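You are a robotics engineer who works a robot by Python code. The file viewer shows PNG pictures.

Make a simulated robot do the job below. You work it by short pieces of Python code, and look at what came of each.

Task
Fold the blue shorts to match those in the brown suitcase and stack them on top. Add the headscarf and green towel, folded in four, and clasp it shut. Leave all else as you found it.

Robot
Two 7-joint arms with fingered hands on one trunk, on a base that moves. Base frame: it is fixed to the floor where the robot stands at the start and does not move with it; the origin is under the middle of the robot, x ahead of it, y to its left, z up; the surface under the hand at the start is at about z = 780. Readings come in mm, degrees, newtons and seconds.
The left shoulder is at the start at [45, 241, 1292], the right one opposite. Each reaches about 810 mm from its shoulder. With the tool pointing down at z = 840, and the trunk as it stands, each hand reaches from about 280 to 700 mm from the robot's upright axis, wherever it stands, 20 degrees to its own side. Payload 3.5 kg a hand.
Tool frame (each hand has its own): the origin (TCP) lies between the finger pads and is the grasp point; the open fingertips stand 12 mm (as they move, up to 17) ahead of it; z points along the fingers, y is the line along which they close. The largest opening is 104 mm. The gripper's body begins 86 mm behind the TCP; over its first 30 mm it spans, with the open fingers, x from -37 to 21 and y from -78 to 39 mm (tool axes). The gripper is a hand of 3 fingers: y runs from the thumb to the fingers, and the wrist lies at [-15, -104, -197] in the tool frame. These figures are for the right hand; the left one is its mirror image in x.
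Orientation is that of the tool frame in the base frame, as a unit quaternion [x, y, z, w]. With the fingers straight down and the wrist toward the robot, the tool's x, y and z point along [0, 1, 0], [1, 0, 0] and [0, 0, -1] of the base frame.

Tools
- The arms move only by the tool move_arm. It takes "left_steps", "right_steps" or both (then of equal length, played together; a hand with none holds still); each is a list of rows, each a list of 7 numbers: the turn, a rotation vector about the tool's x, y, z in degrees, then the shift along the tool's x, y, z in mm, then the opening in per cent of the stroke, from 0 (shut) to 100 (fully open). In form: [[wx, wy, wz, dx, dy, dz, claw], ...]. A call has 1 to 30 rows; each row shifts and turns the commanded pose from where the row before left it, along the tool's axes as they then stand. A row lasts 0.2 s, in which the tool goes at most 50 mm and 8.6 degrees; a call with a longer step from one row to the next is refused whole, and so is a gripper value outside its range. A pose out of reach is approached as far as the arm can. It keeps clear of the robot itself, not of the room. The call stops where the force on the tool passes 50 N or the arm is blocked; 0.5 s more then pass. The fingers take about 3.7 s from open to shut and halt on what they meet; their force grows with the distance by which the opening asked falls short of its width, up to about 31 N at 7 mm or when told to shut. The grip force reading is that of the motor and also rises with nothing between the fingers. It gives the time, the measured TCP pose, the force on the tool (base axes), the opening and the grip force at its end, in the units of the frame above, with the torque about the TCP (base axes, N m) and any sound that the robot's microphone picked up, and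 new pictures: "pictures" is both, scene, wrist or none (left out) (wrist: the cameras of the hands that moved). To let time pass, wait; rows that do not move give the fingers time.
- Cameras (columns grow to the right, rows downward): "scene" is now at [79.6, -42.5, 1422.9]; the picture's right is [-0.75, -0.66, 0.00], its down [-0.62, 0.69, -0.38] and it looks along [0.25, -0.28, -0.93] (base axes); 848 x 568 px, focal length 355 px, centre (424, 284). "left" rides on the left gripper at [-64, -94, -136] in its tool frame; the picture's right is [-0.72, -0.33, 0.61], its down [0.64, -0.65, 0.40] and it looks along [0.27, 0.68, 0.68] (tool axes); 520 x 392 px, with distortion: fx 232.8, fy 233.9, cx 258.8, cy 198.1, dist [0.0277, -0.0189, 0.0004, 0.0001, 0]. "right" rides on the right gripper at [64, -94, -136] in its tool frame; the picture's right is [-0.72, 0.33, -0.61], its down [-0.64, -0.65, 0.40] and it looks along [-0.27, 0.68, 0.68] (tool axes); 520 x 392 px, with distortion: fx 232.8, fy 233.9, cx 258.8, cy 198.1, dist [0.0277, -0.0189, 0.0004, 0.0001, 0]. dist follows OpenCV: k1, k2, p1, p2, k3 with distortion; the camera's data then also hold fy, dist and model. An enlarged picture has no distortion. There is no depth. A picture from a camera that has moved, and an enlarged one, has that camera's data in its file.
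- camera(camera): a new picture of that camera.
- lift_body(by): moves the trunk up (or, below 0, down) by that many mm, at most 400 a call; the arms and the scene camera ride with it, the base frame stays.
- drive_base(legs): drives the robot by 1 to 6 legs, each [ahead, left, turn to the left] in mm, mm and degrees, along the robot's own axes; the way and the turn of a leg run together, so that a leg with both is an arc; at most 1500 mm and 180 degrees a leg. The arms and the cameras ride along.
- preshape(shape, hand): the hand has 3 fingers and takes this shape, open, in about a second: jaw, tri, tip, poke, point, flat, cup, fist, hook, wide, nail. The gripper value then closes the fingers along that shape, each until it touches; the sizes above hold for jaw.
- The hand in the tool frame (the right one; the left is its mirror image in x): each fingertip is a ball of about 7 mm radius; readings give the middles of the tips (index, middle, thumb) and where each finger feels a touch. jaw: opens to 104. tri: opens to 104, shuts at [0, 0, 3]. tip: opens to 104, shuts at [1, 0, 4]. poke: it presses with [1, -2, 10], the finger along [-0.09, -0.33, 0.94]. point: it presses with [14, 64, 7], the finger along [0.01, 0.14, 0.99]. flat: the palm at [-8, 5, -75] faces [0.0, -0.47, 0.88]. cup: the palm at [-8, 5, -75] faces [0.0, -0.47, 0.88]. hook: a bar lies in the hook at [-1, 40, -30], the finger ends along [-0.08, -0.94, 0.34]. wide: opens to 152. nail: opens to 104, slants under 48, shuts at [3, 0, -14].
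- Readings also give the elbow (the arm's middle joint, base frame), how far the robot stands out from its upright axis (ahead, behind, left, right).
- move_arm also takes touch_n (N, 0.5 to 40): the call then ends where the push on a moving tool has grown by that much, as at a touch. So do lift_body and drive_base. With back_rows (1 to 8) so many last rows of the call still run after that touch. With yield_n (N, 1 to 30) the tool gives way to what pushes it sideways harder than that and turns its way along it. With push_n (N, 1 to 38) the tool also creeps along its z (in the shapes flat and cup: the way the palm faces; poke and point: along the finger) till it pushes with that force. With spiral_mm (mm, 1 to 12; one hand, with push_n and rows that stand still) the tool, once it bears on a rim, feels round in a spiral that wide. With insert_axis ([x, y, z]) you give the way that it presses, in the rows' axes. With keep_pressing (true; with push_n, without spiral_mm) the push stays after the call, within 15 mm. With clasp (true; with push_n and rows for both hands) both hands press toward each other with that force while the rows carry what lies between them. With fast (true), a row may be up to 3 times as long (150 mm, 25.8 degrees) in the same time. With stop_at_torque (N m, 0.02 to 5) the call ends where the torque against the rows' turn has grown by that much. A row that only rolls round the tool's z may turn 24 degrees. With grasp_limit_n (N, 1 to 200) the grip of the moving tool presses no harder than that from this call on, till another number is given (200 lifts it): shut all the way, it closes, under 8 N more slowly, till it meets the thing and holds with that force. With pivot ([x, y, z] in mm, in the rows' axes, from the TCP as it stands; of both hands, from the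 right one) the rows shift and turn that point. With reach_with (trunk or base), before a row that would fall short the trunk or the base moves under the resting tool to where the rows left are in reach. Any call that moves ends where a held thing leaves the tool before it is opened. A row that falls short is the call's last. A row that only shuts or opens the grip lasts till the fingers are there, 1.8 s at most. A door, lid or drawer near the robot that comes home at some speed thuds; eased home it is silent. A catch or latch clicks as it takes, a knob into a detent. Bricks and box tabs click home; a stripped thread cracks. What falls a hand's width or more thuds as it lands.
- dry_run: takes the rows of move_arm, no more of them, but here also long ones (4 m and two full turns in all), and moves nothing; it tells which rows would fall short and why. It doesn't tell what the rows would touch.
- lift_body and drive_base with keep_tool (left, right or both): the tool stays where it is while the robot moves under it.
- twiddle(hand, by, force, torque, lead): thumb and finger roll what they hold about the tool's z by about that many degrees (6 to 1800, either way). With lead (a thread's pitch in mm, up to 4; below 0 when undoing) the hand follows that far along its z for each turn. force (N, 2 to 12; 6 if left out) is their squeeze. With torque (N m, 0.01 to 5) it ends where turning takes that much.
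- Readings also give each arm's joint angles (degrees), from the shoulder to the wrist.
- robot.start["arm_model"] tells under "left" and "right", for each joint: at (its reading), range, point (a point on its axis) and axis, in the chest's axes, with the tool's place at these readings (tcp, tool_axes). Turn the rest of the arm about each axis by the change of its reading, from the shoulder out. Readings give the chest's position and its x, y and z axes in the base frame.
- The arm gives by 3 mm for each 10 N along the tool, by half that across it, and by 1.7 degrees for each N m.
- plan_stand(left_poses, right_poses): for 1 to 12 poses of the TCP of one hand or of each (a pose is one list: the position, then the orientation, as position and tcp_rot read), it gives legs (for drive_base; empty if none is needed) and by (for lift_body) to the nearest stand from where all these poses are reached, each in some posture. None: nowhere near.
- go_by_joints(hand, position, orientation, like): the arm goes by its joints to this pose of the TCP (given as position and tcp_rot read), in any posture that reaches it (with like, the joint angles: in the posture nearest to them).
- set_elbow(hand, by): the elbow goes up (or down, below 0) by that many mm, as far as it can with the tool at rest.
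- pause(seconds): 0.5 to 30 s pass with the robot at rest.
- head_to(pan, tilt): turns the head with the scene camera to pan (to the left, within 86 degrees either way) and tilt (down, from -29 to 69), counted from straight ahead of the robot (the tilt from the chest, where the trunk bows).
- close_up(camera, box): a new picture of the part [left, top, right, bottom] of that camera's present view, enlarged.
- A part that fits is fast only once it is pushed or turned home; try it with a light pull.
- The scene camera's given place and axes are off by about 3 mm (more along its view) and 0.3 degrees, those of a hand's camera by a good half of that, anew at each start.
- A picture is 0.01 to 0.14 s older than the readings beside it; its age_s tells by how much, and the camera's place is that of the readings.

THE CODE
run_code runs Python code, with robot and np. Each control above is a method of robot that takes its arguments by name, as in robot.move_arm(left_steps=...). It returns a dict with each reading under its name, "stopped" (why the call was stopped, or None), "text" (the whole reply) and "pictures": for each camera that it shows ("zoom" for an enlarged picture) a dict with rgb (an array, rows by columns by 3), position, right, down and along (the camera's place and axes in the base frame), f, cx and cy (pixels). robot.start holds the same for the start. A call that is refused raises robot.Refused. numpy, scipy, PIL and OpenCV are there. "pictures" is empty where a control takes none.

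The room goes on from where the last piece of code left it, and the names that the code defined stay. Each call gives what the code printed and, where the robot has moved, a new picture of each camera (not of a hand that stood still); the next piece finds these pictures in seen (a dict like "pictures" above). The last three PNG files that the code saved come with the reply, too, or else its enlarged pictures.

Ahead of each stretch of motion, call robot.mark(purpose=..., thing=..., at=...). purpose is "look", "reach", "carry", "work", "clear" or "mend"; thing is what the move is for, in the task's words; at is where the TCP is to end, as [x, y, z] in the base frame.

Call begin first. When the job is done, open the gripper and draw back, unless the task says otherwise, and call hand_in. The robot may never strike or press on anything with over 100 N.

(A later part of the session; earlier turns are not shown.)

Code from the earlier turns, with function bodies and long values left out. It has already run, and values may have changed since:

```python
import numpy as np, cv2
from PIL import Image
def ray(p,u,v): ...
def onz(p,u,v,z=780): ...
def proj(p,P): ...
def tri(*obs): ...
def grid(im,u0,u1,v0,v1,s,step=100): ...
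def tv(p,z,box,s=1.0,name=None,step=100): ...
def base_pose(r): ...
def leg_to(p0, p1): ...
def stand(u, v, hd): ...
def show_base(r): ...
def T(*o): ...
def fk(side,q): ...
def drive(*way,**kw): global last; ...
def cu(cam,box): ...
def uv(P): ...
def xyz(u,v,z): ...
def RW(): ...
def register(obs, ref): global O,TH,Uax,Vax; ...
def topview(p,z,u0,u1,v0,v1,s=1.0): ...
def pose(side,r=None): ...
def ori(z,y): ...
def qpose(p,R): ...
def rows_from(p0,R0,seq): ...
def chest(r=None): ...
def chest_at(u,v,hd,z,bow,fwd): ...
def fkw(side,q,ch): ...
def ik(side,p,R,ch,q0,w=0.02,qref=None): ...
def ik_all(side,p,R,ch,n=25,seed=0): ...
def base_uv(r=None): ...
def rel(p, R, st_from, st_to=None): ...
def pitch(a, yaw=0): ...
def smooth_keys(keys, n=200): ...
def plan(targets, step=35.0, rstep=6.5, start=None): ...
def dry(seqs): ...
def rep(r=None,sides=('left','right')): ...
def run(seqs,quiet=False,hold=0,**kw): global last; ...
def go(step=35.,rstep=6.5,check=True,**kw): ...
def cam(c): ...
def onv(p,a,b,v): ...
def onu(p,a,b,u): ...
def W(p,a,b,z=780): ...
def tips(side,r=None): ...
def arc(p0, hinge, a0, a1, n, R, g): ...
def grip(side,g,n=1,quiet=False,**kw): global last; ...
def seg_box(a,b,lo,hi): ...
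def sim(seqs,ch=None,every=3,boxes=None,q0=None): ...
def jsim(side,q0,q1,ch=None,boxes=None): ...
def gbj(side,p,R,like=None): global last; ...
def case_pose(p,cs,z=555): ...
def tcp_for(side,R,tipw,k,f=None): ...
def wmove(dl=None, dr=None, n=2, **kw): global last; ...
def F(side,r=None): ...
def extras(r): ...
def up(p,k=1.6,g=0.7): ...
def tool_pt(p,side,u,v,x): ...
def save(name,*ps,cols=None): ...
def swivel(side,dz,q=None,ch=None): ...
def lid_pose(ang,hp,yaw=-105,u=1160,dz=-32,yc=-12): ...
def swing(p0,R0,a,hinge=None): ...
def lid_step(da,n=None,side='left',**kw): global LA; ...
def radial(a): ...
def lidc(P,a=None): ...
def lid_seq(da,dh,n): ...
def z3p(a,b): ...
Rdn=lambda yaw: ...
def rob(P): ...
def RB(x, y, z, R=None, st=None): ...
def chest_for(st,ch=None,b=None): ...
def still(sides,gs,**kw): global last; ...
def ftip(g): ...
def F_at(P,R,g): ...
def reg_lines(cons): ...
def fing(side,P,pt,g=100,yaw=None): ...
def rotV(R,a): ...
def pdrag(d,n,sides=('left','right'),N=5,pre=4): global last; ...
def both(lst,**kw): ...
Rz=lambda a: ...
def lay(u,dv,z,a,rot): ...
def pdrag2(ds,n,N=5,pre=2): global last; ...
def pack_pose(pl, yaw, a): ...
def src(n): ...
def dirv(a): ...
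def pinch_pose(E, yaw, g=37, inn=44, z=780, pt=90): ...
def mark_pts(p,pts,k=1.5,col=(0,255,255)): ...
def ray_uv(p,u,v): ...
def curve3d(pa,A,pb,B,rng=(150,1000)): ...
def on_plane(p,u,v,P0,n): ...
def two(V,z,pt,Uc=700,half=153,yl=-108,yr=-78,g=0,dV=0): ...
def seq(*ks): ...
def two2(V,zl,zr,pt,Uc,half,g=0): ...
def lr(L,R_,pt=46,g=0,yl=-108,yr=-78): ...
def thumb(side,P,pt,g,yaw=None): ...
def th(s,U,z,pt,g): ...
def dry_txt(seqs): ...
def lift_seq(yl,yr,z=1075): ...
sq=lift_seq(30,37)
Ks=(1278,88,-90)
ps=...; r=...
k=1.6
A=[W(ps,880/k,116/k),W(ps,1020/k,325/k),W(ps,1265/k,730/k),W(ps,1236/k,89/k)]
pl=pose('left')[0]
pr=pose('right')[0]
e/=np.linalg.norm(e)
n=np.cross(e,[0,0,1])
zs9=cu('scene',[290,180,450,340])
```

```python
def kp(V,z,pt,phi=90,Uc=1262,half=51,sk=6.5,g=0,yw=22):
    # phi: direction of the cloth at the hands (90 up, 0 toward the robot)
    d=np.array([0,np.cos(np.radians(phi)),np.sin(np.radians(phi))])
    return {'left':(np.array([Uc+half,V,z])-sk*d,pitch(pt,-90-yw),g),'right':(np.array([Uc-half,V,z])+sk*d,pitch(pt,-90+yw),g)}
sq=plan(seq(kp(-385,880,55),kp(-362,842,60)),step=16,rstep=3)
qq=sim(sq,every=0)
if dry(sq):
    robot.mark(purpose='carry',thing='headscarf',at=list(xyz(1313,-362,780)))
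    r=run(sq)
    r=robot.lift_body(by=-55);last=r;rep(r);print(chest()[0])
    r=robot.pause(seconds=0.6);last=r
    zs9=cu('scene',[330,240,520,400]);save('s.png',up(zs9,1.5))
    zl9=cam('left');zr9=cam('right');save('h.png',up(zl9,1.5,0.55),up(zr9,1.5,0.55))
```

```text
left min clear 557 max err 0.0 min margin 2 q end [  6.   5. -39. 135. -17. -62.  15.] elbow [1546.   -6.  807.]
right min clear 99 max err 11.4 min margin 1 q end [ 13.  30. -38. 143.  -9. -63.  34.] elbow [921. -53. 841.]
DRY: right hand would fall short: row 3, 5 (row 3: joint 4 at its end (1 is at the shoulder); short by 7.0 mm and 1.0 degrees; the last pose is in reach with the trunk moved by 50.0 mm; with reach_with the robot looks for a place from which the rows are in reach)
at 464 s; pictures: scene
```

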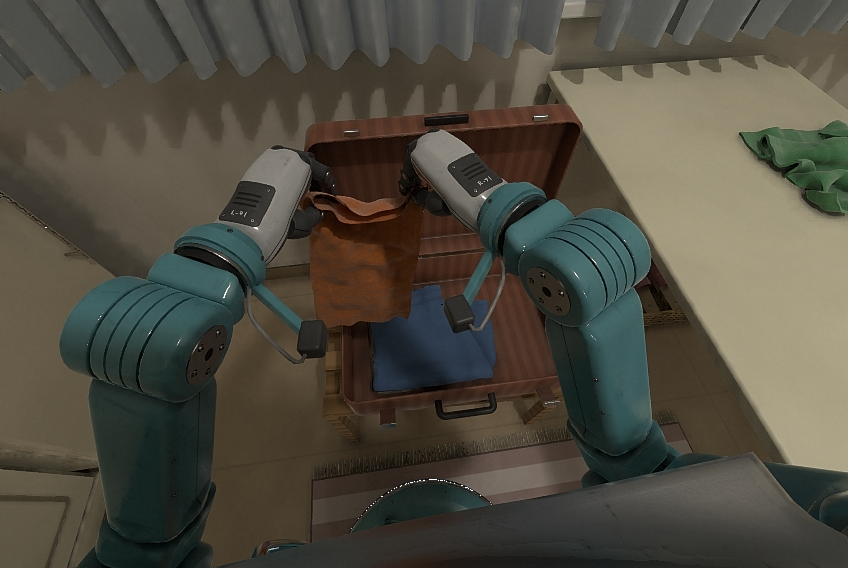

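```python
sq=plan(seq(kp(-412,870,55,Uc=1275),kp(-388,805,60),kp(-366,781,63)),step=16,rstep=3)
qq=sim(sq,every=0)
if dry(sq):
    robot.mark(purpose='carry',thing='headscarf',at=list(xyz(1313,-366,775)))
    r=run(sq,hold=3)
    zs9=cu('scene',[330,240,520,400]);save('s.png',up(zs9,1.5))
    zl9=cam('left');zr9=cam('right');save('h.png',up(zl9,1.5,0.55),up(zr9,1.5,0.55))
```

```text
left min clear 543 max err 0.0 min margin 3 q end [  3.   6. -38. 126. -17. -53.  16.] elbow [1552.    9.  808.]
right min clear 174 max err 0.0 min margin 2 q end [ -4.  10. -22. 136.  -2. -53.   5.] elbow [1013.   32.  816.]
DRY: every row is in reach
left p [1312.7 -366.1  773.4] z [-0.17 -0.42 -0.89] y [-0.33 -0.83  0.45] F [0.6 0.5 0.2] open 2.6 grip 30.8 elb [1588.  -21.  811.] q [ 10.  13. -44. 126. -20. -57.  28.]
right p [1210.6 -365.7  786.6] z [ 0.17 -0.42 -0.89] y [ 0.34 -0.83  0.45] F [-0.6 -1.3 -1.2] open 0.0 grip 31.3 elb [975.  13. 821.] q [ -1.  18. -27. 136.  -6. -53.  16.]
t 466.8 stopped None {'left_mean force': [0.89, 0.28, 0.33], 'right_mean force': [-0.95, -0.78, -1.42], "left joints allow a turn about the tool's z of": [320.0, -20.0], "right joints allow a turn about the tool's z of": [20.0, -310.0], 'stops so far': 1}
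at 468 s; pictures: scene, right, left, v114_s.png, v115_h.png
```

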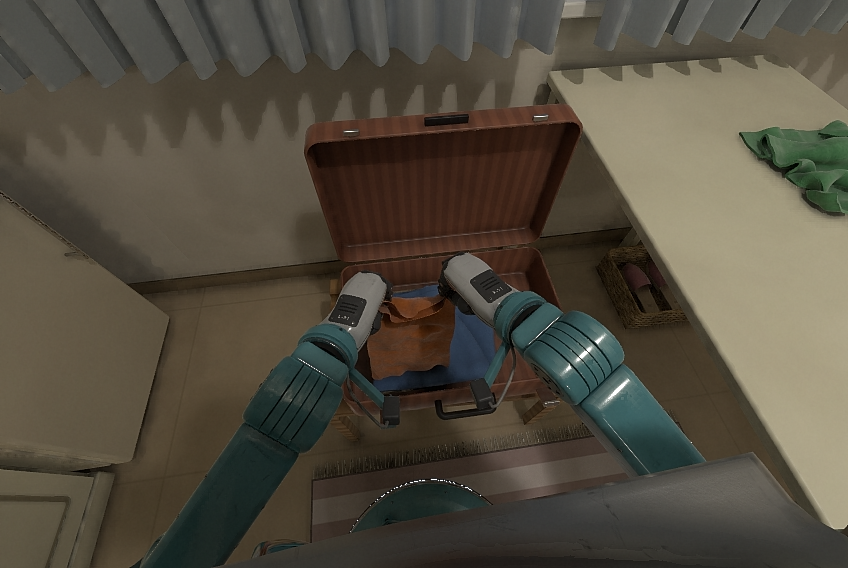

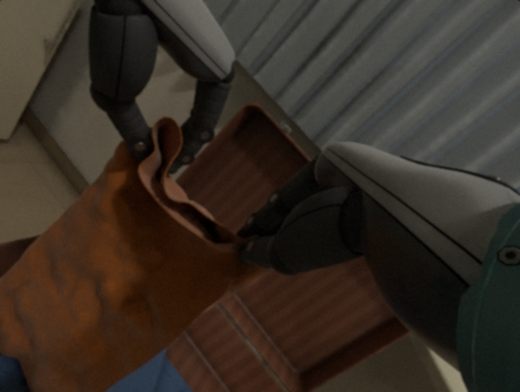

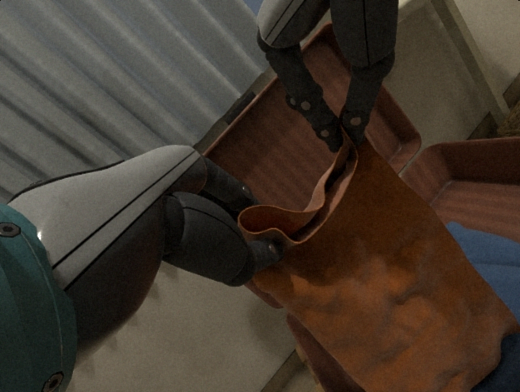

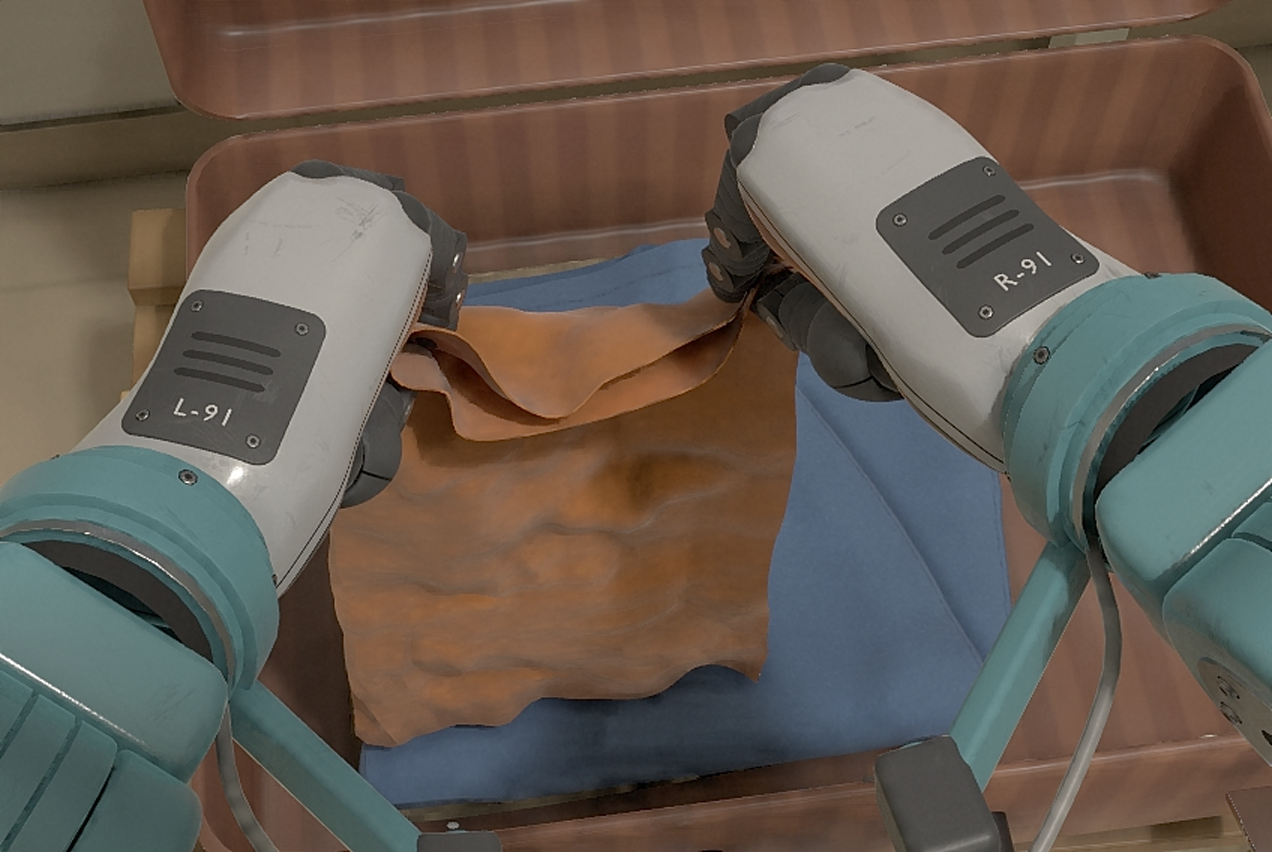

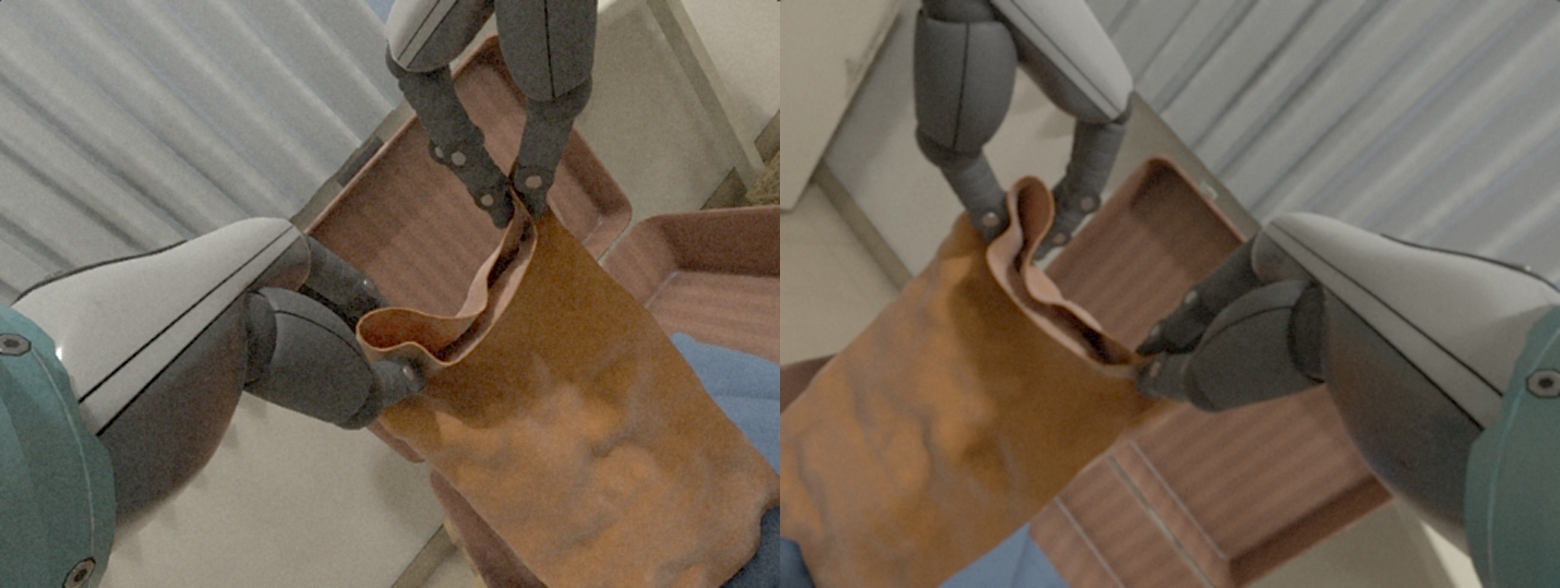

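```python
k=1.5
for z in (440,455,470): print(z,W(zs9,362/k,742/k,z),W(zs9,760/k,680/k,z))
zl10=cu('left',[440,280,520,392]);zr10=cu('right',[0,290,110,392])
save('h.png',up(zl10,1.5,0.55),up(zr10,1.5,0.55))
print(T((zs9,705/k,665/k),(zl9,775/k,505/k)))
```

```text
440 [1364.9 -364.   440. ] [1189.3 -365.   440. ]
455 [1363.4 -359.2  455. ] [1191.1 -360.2  455. ]
470 [1362.  -354.3  470. ] [1192.9 -355.3  470. ]
(array([1217.2, -346.4,  509.4]), [5.5, 5.5])
at 468 s; pictures: v116_h.png
```

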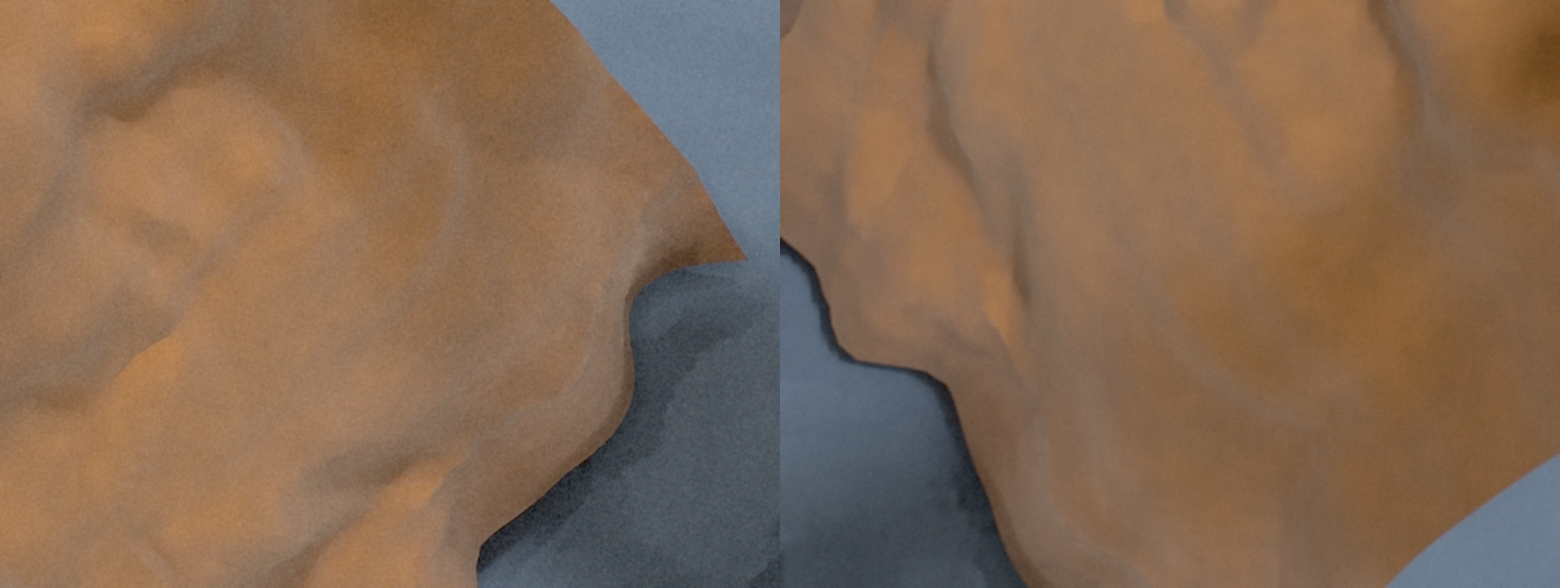

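```python
print(T((zs9,760/k,680/k),(zl10,746/k,259/k)))
print(T((zs9,510/k,722/k),(zr10,72/k,358/k)),T((zs9,545/k,697/k),(zr10,160/k,378/k)))
```

```text
(array([1190.7, -364.1,  447.5]), [1.5, 1.5])
(array([1299.8, -353.8,  470.4]), [0.6, 0.6]) (array([1284.1, -357.3,  484. ]), [0.2, 0.2])
at 468 s; pictures: none, as the robot has not moved
```

```python
def k2(V,z,pt,phi=90,Uc=1255,g=0,half=51): return kp(V,z,pt,phi,Uc=Uc,sk=8,g=g,half=half)
sq=plan(seq(k2(-382,768,63),k2(-398,750,63),k2(-436,731,63),k2(-482,696,62),k2(-552,622,60)),step=11,rstep=3)
qq=sim(sq,every=0)
if dry(sq):
    robot.mark(purpose='work',thing='fold the headscarf in four in the suitcase',at=list(xyz(*sq['left'][-1][0])))
    r=run(sq,hold=1)
    zs9=cu('scene',[330,230,520,400]);save('s.png',up(zs9,1.5))
    zl9=cam('left');zr9=cam('right');save('h.png',up(zl9,1.5,0.55),up(zr9,1.5,0.55))
```

```text
left min clear 528 max err 0.0 min margin 18 q end [ 34.  -5. -30.  52. -26.  -7.  35.] elbow [1503. -150.  840.]
right min clear 133 max err 0.0 min margin 10 q end [ 29.  11. -31.  69.   5. -12.  14.] elbow [1015. -136.  831.]
DRY: every row is in reach
left p [1306.1 -552.7  614.4] z [-0.19 -0.47 -0.87] y [-0.33 -0.8   0.5 ] F [0.6 1.1 0.4] open 2.6 grip 30.7 elb [1502. -150.  841.] q [ 34.  -5. -30.  52. -27.  -7.  36.]
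right p [1203.8 -552.4  630. ] z [ 0.19 -0.46 -0.87] y [ 0.33 -0.8   0.5 ] F [-0.9 -0.6 -1.6] open 0.0 grip 30.9 elb [1016. -137.  831.] q [ 29.  11. -30.  69.   5. -12.  14.]
t 473.4 stopped None {"left joints allow a turn about the tool's z of": [70.0, -10.0], "right joints allow a turn about the tool's z of": [20.0, -100.0], 'stops so far': 1}
at 473 s; pictures: scene, right, left, v117_s.png, v118_h.png
```

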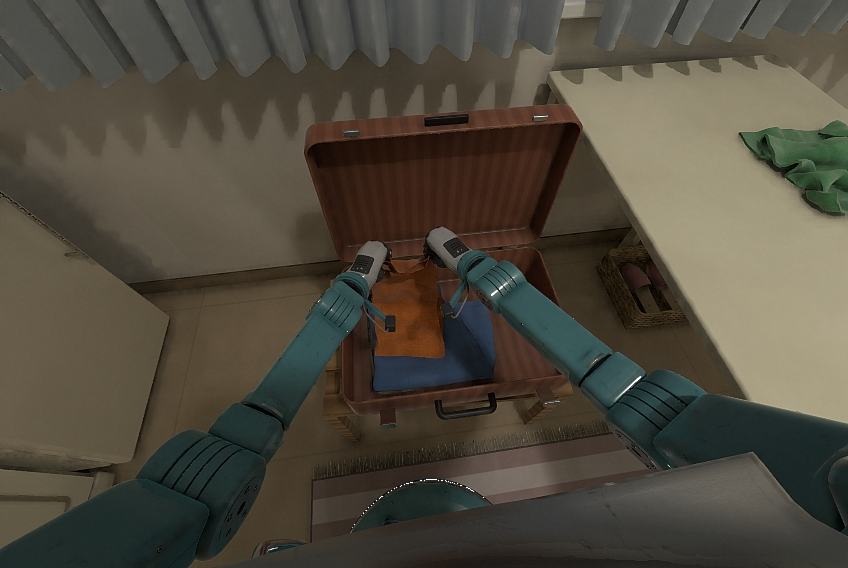

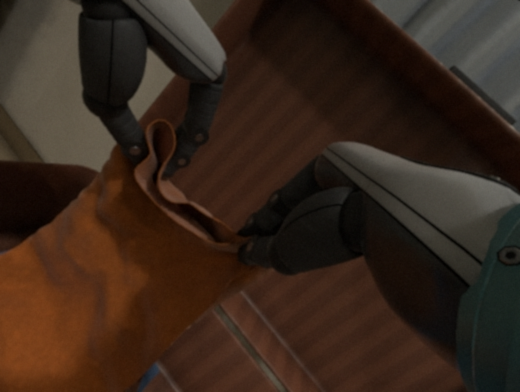

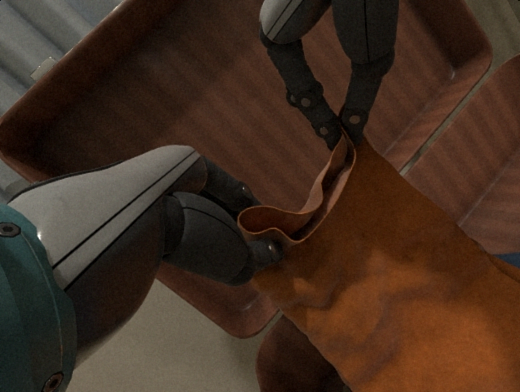

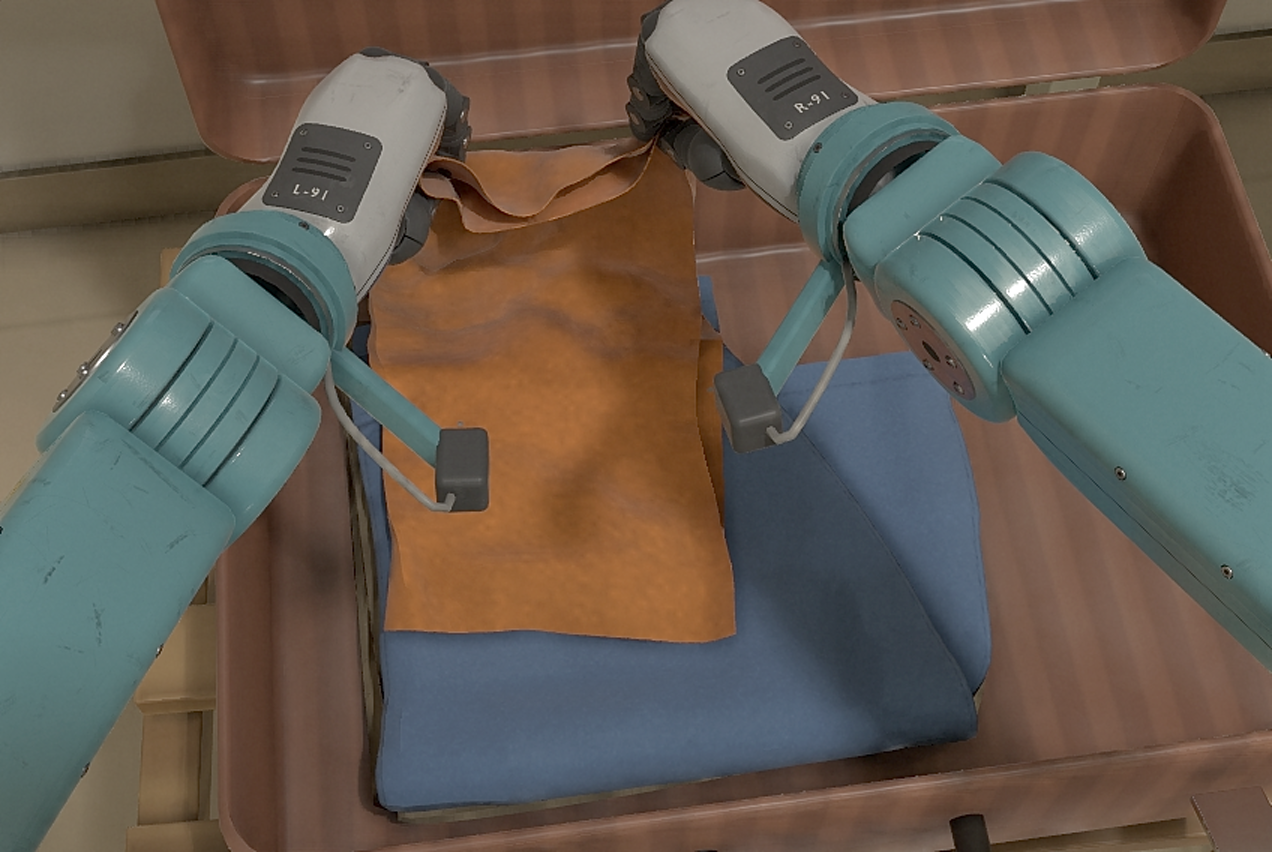

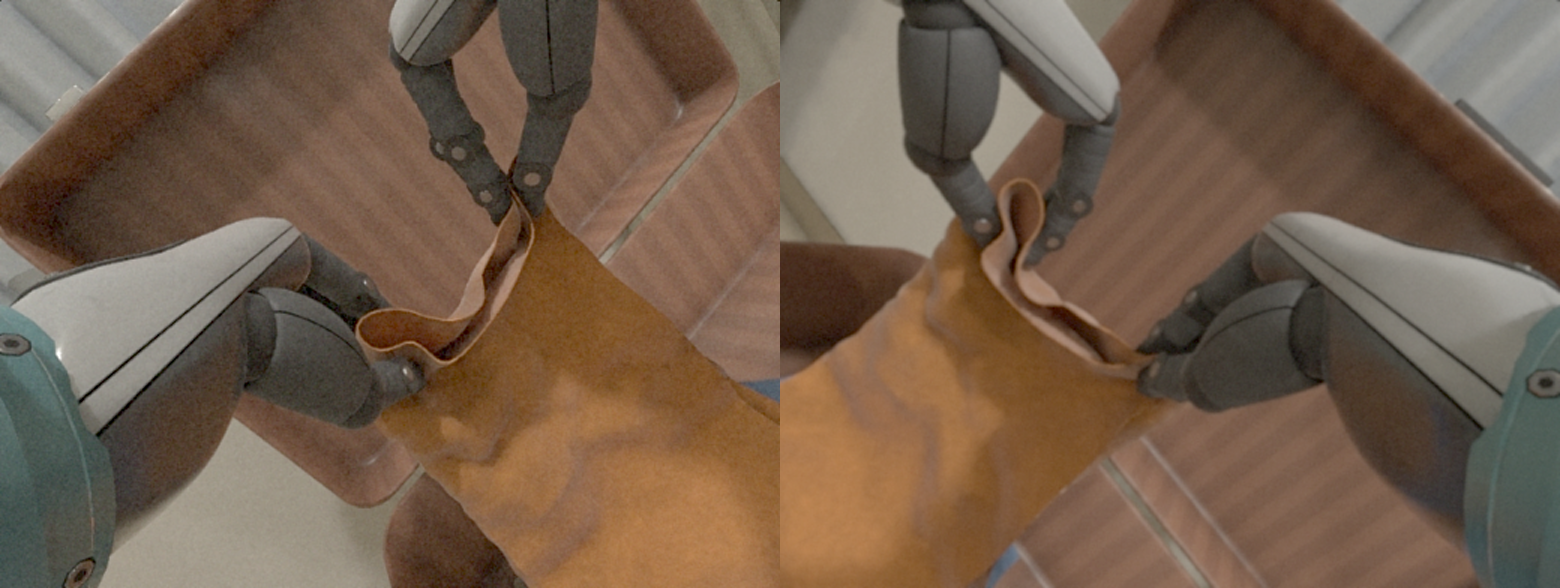

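```python
k=1.5
for a in [(385,630),(560,631),(700,641),(735,633),(372,360),(722,340)]: print(a,W(zs9,a[0]/k,a[1]/k,440))
Image.fromarray(tv(zs9,440,(1050,1450,-640,-290),2.2,step=50)).save('tv.png')
chl=chest_at(*base_uv(),1070,15.2,95)
s2=plan(seq(k2(-545,605,60),k2(-510,590,60,70),k2(-460,550,62,45),k2(-432,500,65,25),k2(-420,460,67,5)),step=14,rstep=3)
sim(s2,every=0);sim(s2,ch=chl,every=0)
```

```text
(385, 630) [1357.3 -420.7  440. ]
(560, 631) [1274.8 -407.5  440. ]
(700, 641) [1209.6 -392.5  440. ]
(735, 633) [1192.4 -393.8  440. ]
(372, 360) [1352.3 -569.   440. ]
(722, 340) [1169.9 -553.1  440. ]
left min clear 525 max err 8.4 min margin 6 q end [ 33. -17.  13.  11. -33.  24.  -3.] elbow [1459. -149.  850.]
right min clear 182 max err 0.0 min margin 24 q end [ 18.   1. -22.  41.  -4.  13.   7.] elbow [1065.  -84.  813.]
left min clear 524 max err 0.0 min margin 11 q end [ 16. -12. -14.  53. -42.   2.  28.] elbow [1469.  -69.  772.]
right min clear 159 max err 0.0 min margin 28 q end [ 10.   5. -22.  67.  -7.  -1.  11.] elbow [1040.  -44.  762.]
at 473 s; pictures: tv.png
```

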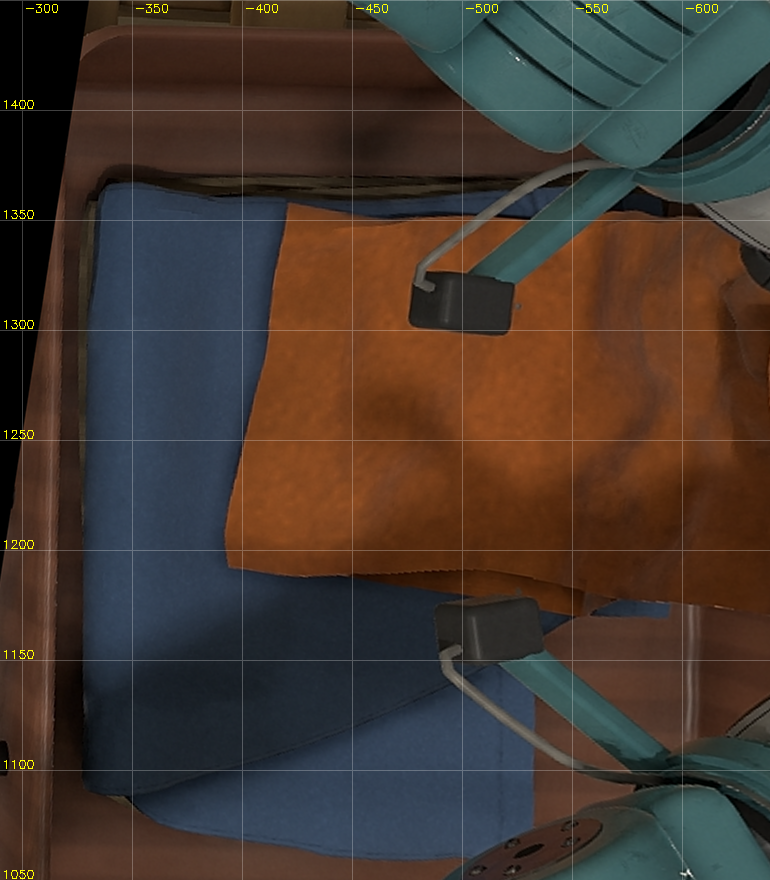

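```python
r=robot.lift_body(by=-55,keep_tool='both');last=r;rep(r);print(chest()[0])
def lr2(L,R_,pt,g=0,yl=-116,yr=-73): return {'left':(np.array(L,float),pitch(pt,yl),g),'right':(np.array(R_,float),pitch(pt,yr),g)}
ks=[lr2((1306,-562,592),(1204,-556,612),61),lr2((1309,-535,572),(1208,-520,596),63),lr2((1316,-487,538),(1216,-460,552),65),lr2((1321,-460,500),(1221,-428,505),67),lr2((1323,-451,475),(1223,-419,475),68)]
sq=plan(seq(*ks),step=13,rstep=3)
qq=sim(sq,every=0)
if dry(sq):
    robot.mark(purpose='work',thing='fold the headscarf in four in the suitcase',at=list(xyz(*sq['left'][-1][0])))
    r=run(sq,hold=1)
    zs9=cu('scene',[340,270,500,400]);save('s.png',up(zs9,1.5))
    zl9=cam('left');zr9=cam('right');save('h.png',up(zl9,1.5,0.55),up(zr9,1.5,0.55))
```

```text
left p [1306.1 -553.1  614.1] z [-0.18 -0.47 -0.87] y [-0.33 -0.8   0.5 ] F [1.  1.1 0. ] open 2.6 grip 31.3 elb [1551. -158.  779.] q [ 36.   6. -42.  74. -20. -24.  40.]
right p [1204.3 -552.4  630.4] z [ 0.19 -0.46 -0.87] y [ 0.33 -0.8   0.5 ] F [-0.8 -0.6 -0.7] open 0.0 grip 31.2 elb [ 996. -133.  772.] q [ 27.  15. -29.  87.   5. -25.  15.]
t 474.9 stopped None {'stops so far': 1}
[1297.7  -22.4 1061.8]
left min clear 533 max err 0.0 min margin 26 q end [ 23.   3. -36.  61. -30.  -8.  40.] elbow [1536.  -97.  760.]
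right min clear 171 max err 0.0 min margin 21 q end [  7.  -2. -17.  74. -19.  -8.  15.] elbow [1076.  -30.  754.]
DRY: every row is in reach
left p [1322.6 -449.6  475.5] z [-0.16 -0.33 -0.93] y [-0.41 -0.83  0.37] F [0.2 0.6 0.2] open 2.6 grip 30.5 elb [1540.  -96.  756.] q [ 23.   3. -37.  63. -28. -10.  38.]
right p [1223.1 -418.7  474.3] z [ 0.11 -0.36 -0.93] y [ 0.27 -0.89  0.37] F [ 0.2 -0.7 -0.6] open 0.0 grip 31.1 elb [1075.  -28.  752.] q [  7.  -2. -17.  75. -18.  -9.  14.]
t 479.0 stopped None {"left joints allow a turn about the tool's z of": [110.0, -10.0], "right joints allow a turn about the tool's z of": [0.0, -310.0], 'stops so far': 1}
at 479 s; pictures: scene, right, left, v119_s.png, v120_h.png
```

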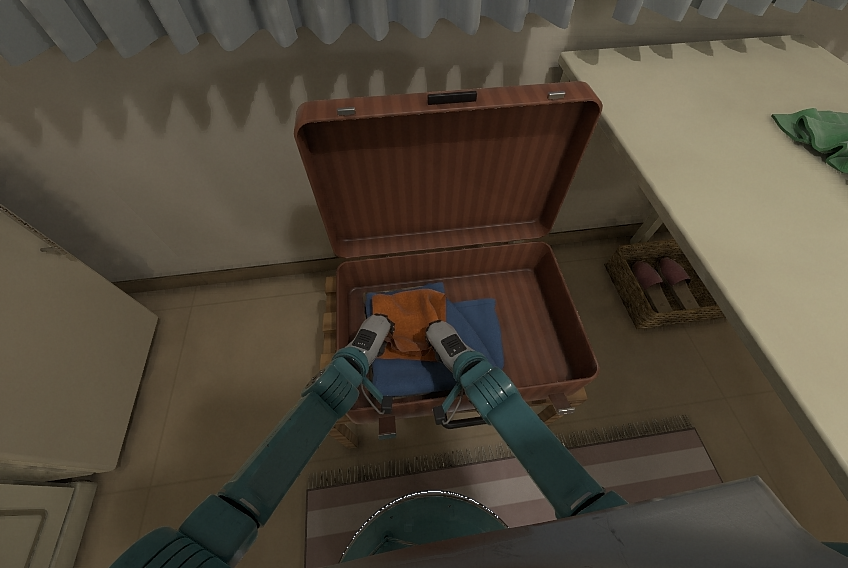

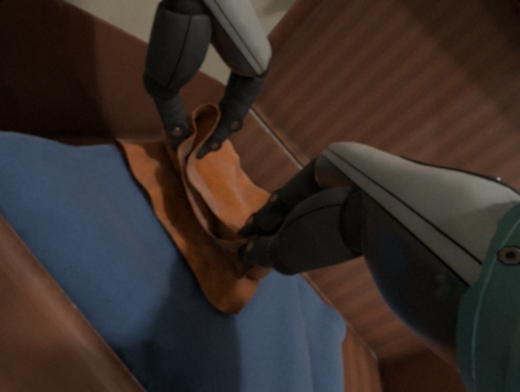

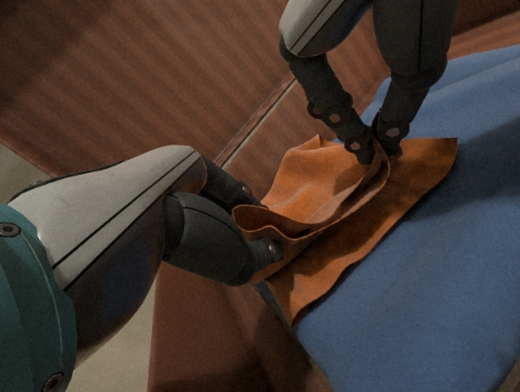

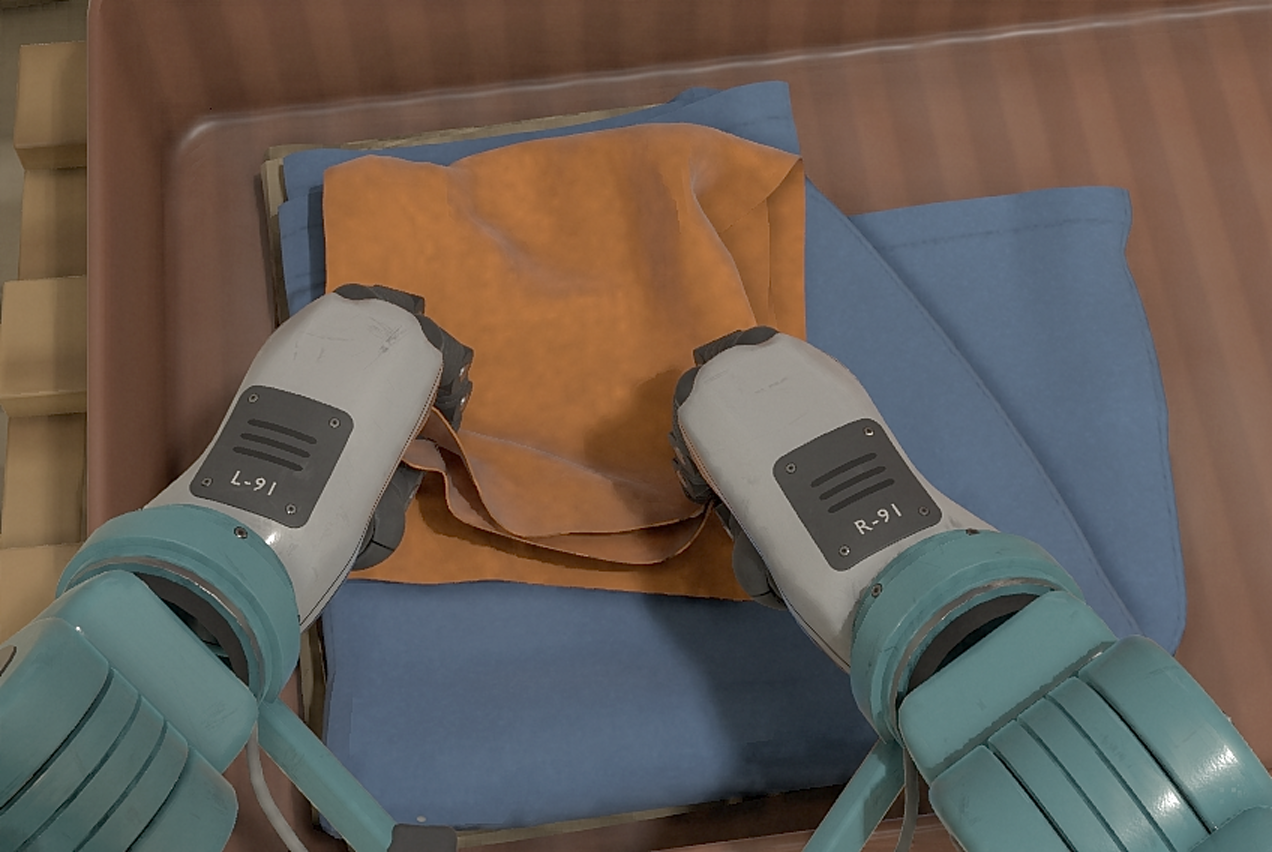

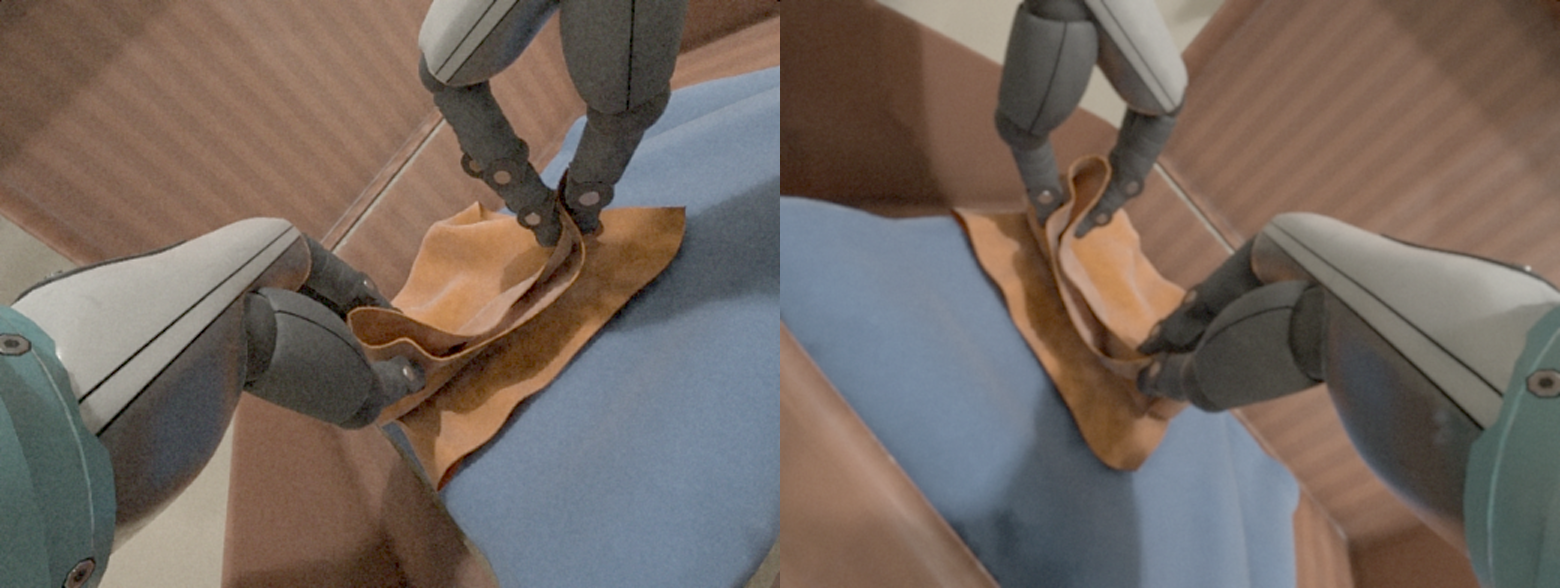

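```python
k=1.5
print(T((zl9,440/k,488/k),(zr9,172/k,208/k)))
print(T((zl9,685/k,208/k),(zr9,375/k,450/k)))
print('tube top',T((zl9,352/k,312/k),(zr9,315/k,157/k)))
A=np.array([(480,532),(560,552),(650,563)])/k;B=np.array([(420,350),(445,360),(500,338),(540,312),(575,280),(585,250)])/k
print(curve3d(zs9,A,zl9,B,(600,900)))
A=np.array([(400,582),(520,581),(700,597)])/k;B=np.array([(440,488),(475,455),(520,400),(560,370),(600,315),(670,260),(685,208)])/k
print(curve3d(zs9,A,zl9,B,(600,950)))
for a in [(325,168),(560,135),(802,158)]: print(W(zs9,a[0]/k,a[1]/k,450))
```

```text
(array([1351.4, -414.1,  449.4]), [1.1, 1.1])
(array([1198.2, -392.9,  455. ]), [6.1, 6.1])
tube top (array([1318.2, -434.1,  519.2]), [0.3, 0.3])
[[1304.1 -414.6  478.8    0.2]
 [1279.2 -407.9  468.5    0.4]
 [1250.6 -400.4  466.6    0.2]]
[[1333.6 -416.5  439.9    0.2]
 [1293.6 -411.5  437.7    0.2]
 [1234.4 -395.8  440.3    0.4]]
[1345.7 -575.7  450. ]
[1258.1 -576.7  450. ]
[1170.8 -553.2  450. ]
at 479 s; pictures: none, as the robot has not moved
```

```python
sq=plan(seq(lr2((1325,-455,459),(1221,-418,459),68)),step=6,rstep=3)
s2=plan(seq(lr2((1325,-453,461),(1221,-416,461),69,g=14),lr2((1325,-448,464),(1221,-412,464),71,g=30),lr2((1326,-432,472),(1220,-400,472),73,g=45),lr2((1332,-412,500),(1214,-388,500),73,g=50)),step=4,rstep=1.2,start={s:sq[s][-1][:2] for s in sq})
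s3=plan(seq(lr2((1365,-385,620),(1160,-375,620),70,g=50)),step=25,start={s:s2[s][-1][:2] for s in sq})
for s in s3: s3[s]=[(p,R,50) for p,R,g in s3[s]]
print(len(s2['left']))
al={s:sq[s]+s2[s]+s3[s] for s in sq}
if dry(al):
    r=run(sq)
    robot.mark(purpose='clear',thing='headscarf',at=list(xyz(*s3['left'][-1][0])))
    r=run({s:s2[s]+s3[s] for s in sq})
    zs9=cu('scene',[340,260,520,400]);save('s.png',up(zs9,1.5))
    zl9=cam('left');zr9=cam('right');save('h.png',up(zl9,1.5,0.55),up(zr9,1.5,0.55))
```

```text
16
DRY: every row is in reach
left p [1324.2 -455.1  458.4] z [-0.17 -0.33 -0.93] y [-0.41 -0.83  0.37] F [-2.   2.   0.6] open 2.6 grip 31.3 elb [1523. -104.  758.] q [ 24.  -0. -32.  55. -31.  -4.  37.]
right p [1222.  -418.5  459.3] z [ 0.11 -0.36 -0.93] y [ 0.27 -0.89  0.38] F [ 2.  -1.7  0.3] open 0.0 grip 31.1 elb [1080.  -35.  751.] q [  8.  -3. -15.  70. -18.  -5.  14.]
t 480.5 stopped None {"left joints allow a turn about the tool's z of": [80.0, 0.0], "right joints allow a turn about the tool's z of": [0.0, -310.0], 'stops so far': 1}
left p [1366.8 -384.3  620. ] z [-0.15 -0.31 -0.94] y [-0.41 -0.84  0.34] F [ 0.7 -0.3 -0.1] open 50.5 grip 0.0 elb [1657.  -51.  775.] q [ 15.  27. -45. 115. -11. -43.  34.]
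right p [1159.1 -374.5  619.7] z [ 0.11 -0.33 -0.94] y [ 0.28 -0.9   0.34] F [-0.3 -0.7 -0.2] open 51.0 grip 0.1 elb [972.  30. 774.] q [ -5.  18. -20. 121.  -4. -39.  16.]
t 485.3 stopped None {"left joints allow a turn about the tool's z of": [70.0, -40.0], "right joints allow a turn about the tool's z of": [20.0, -300.0], 'stops so far': 1}
at 485 s; pictures: scene, right, left, v121_s.png, v122_h.png
```

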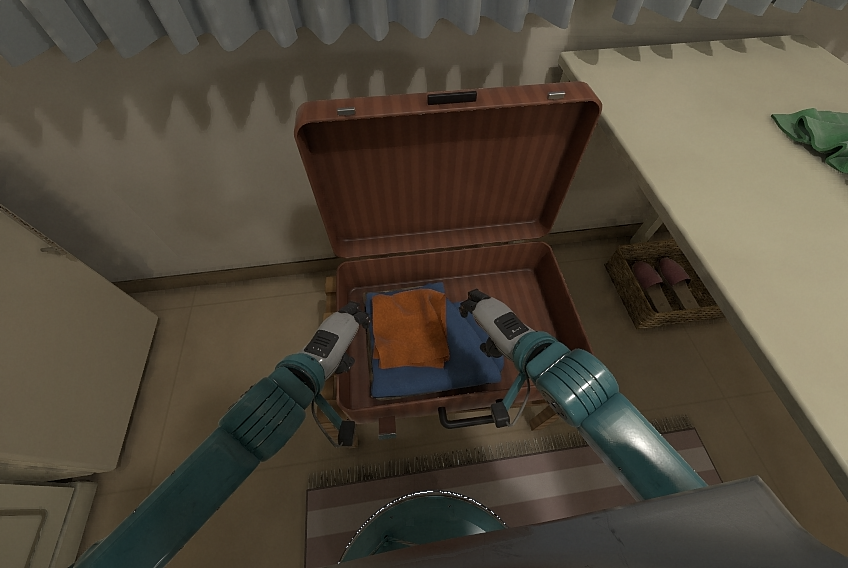

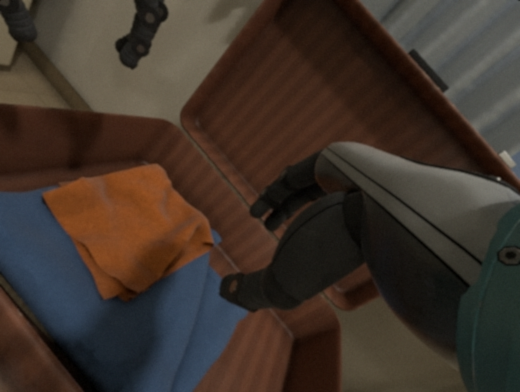

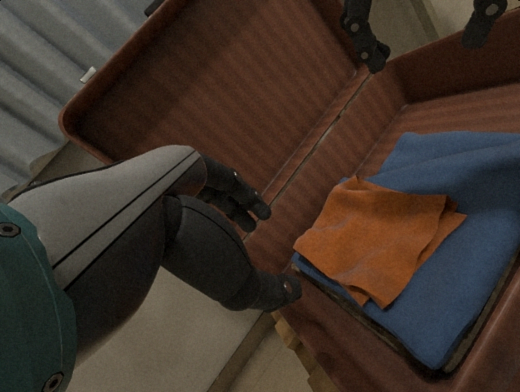

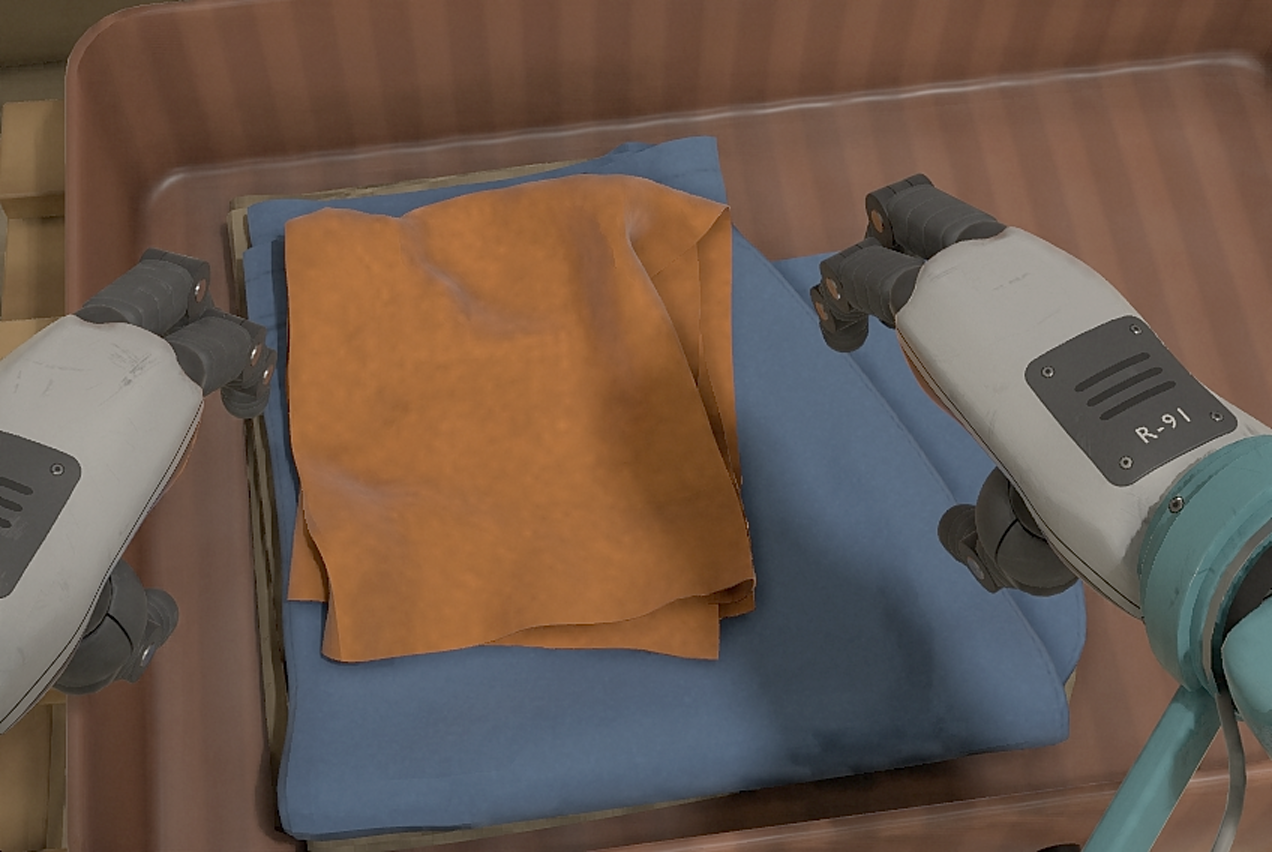

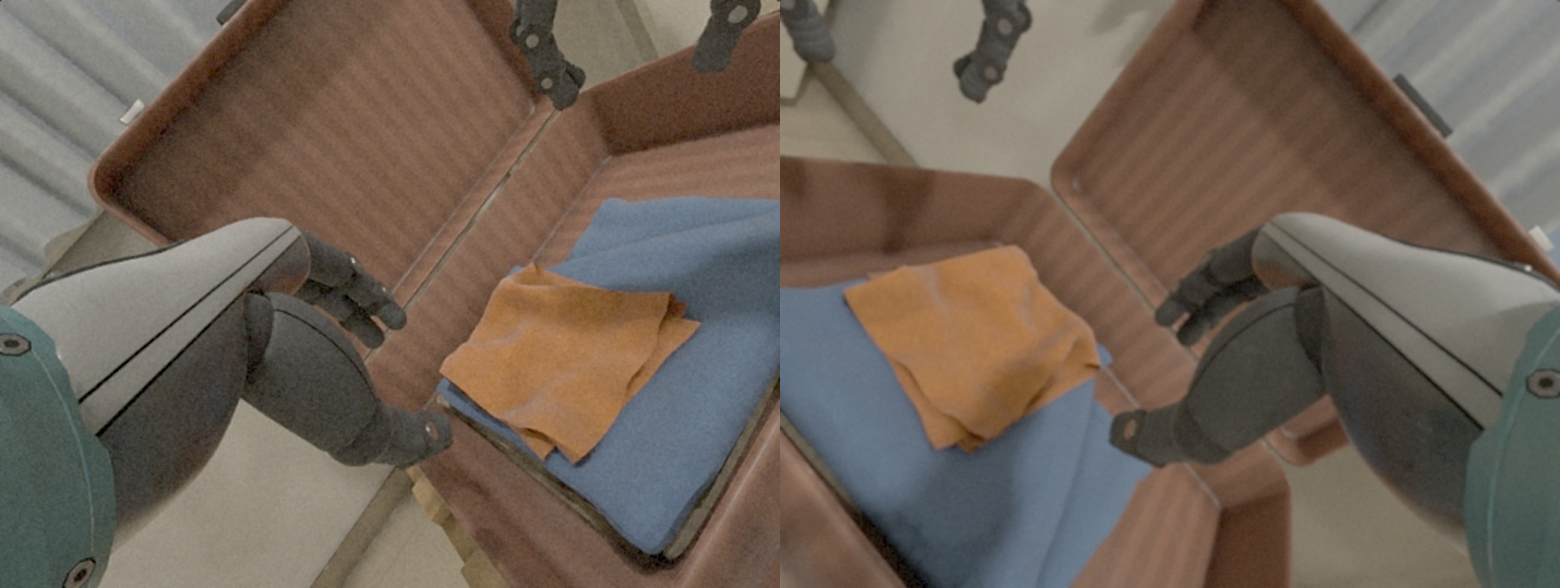

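```python
zsc=cu('scene',[360,275,465,385]);save('s.png',up(zsc,1.3))
Ct=(1082,32,-117)
robot.mark(purpose='reach',thing='green towel',at=list(xyz(600,-400,960)))
r=robot.lift_body(by=82);last=r;rep(r);print(chest()[0])
tl=RB(520,250,940,pitch(62,-12));tr=RB(600,-235,965,pitch(66,10))
sq=plan({'left':[(pose('left')[0]+[30,-25,110],None,45),(*tl,42)],'right':[(pose('right')[0]+[-20,-30,130],None,48),(*tr,48)]})
qq=sim(sq,every=0)
if dry(sq):
    r=run(sq)
    if uv(last['right_elbow'])[2]>870:
        r=drive(Ct)
        ps=cam('scene')
        Image.fromarray(tv(ps,780,(180,1000,-1000,0),1.1,step=100)).save('tv.png')
```

```text
left p [1366.7 -384.8  700.6] z [-0.15 -0.3  -0.94] y [-0.41 -0.85  0.34] F [0.7 0.2 0. ] open 50.5 grip 0.0 elb [1616.  -16.  845.] q [  8.  18. -35. 110.  -1. -41.  17.]
right p [1159.  -375.1  700.8] z [ 0.1  -0.33 -0.94] y [ 0.28 -0.9   0.34] F [-0.7 -1.6 -0.9] open 51.0 grip 0.1 elb [987.  36. 847.] q [ -5.  15. -18. 117.  -0. -40.  10.]
t 486.9 stopped None {'stops so far': 1}
[1297.1    8.  1141. ]
left min clear 601 max err 0.0 min margin 8 q end [ 19.  39.  -5. 136.  27. -68.  23.] elbow [1726.  -65.  907.]
right min clear 139 max err 0.0 min margin 11 q end [ 39.  22.  -7. 119.  23. -81.  10.] elbow [ 950. -176.  903.]
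DRY: every row is in reach
left p [1554.6 -437.8  941.3] z [-0.1  -0.46 -0.88] y [-0.17 -0.87  0.47] F [0.1 0.4 0.3] open 43.8 grip 0.1 elb [1729.  -62.  909.] q [ 18.  39.  -4. 136.  28. -67.  23.]
right p [1068.9 -527.4  965.5] z [ 0.08 -0.4  -0.91] y [ 0.18 -0.9   0.41] F [-0.6 -0.6 -0.3] open 50.2 grip 0.0 elb [ 947. -175.  904.] q [ 39.  23.  -6. 119.  24. -80.  10.]
t 489.3 stopped None {"left joints allow a turn about the tool's z of": [240.0, -100.0], "right joints allow a turn about the tool's z of": [120.0, -210.0], 'stops so far': 1}
base uv [1082.5   29.9] hd -118.2 stopped None
at 491 s; pictures: scene, right, left, v123_s.png, tv.png
```

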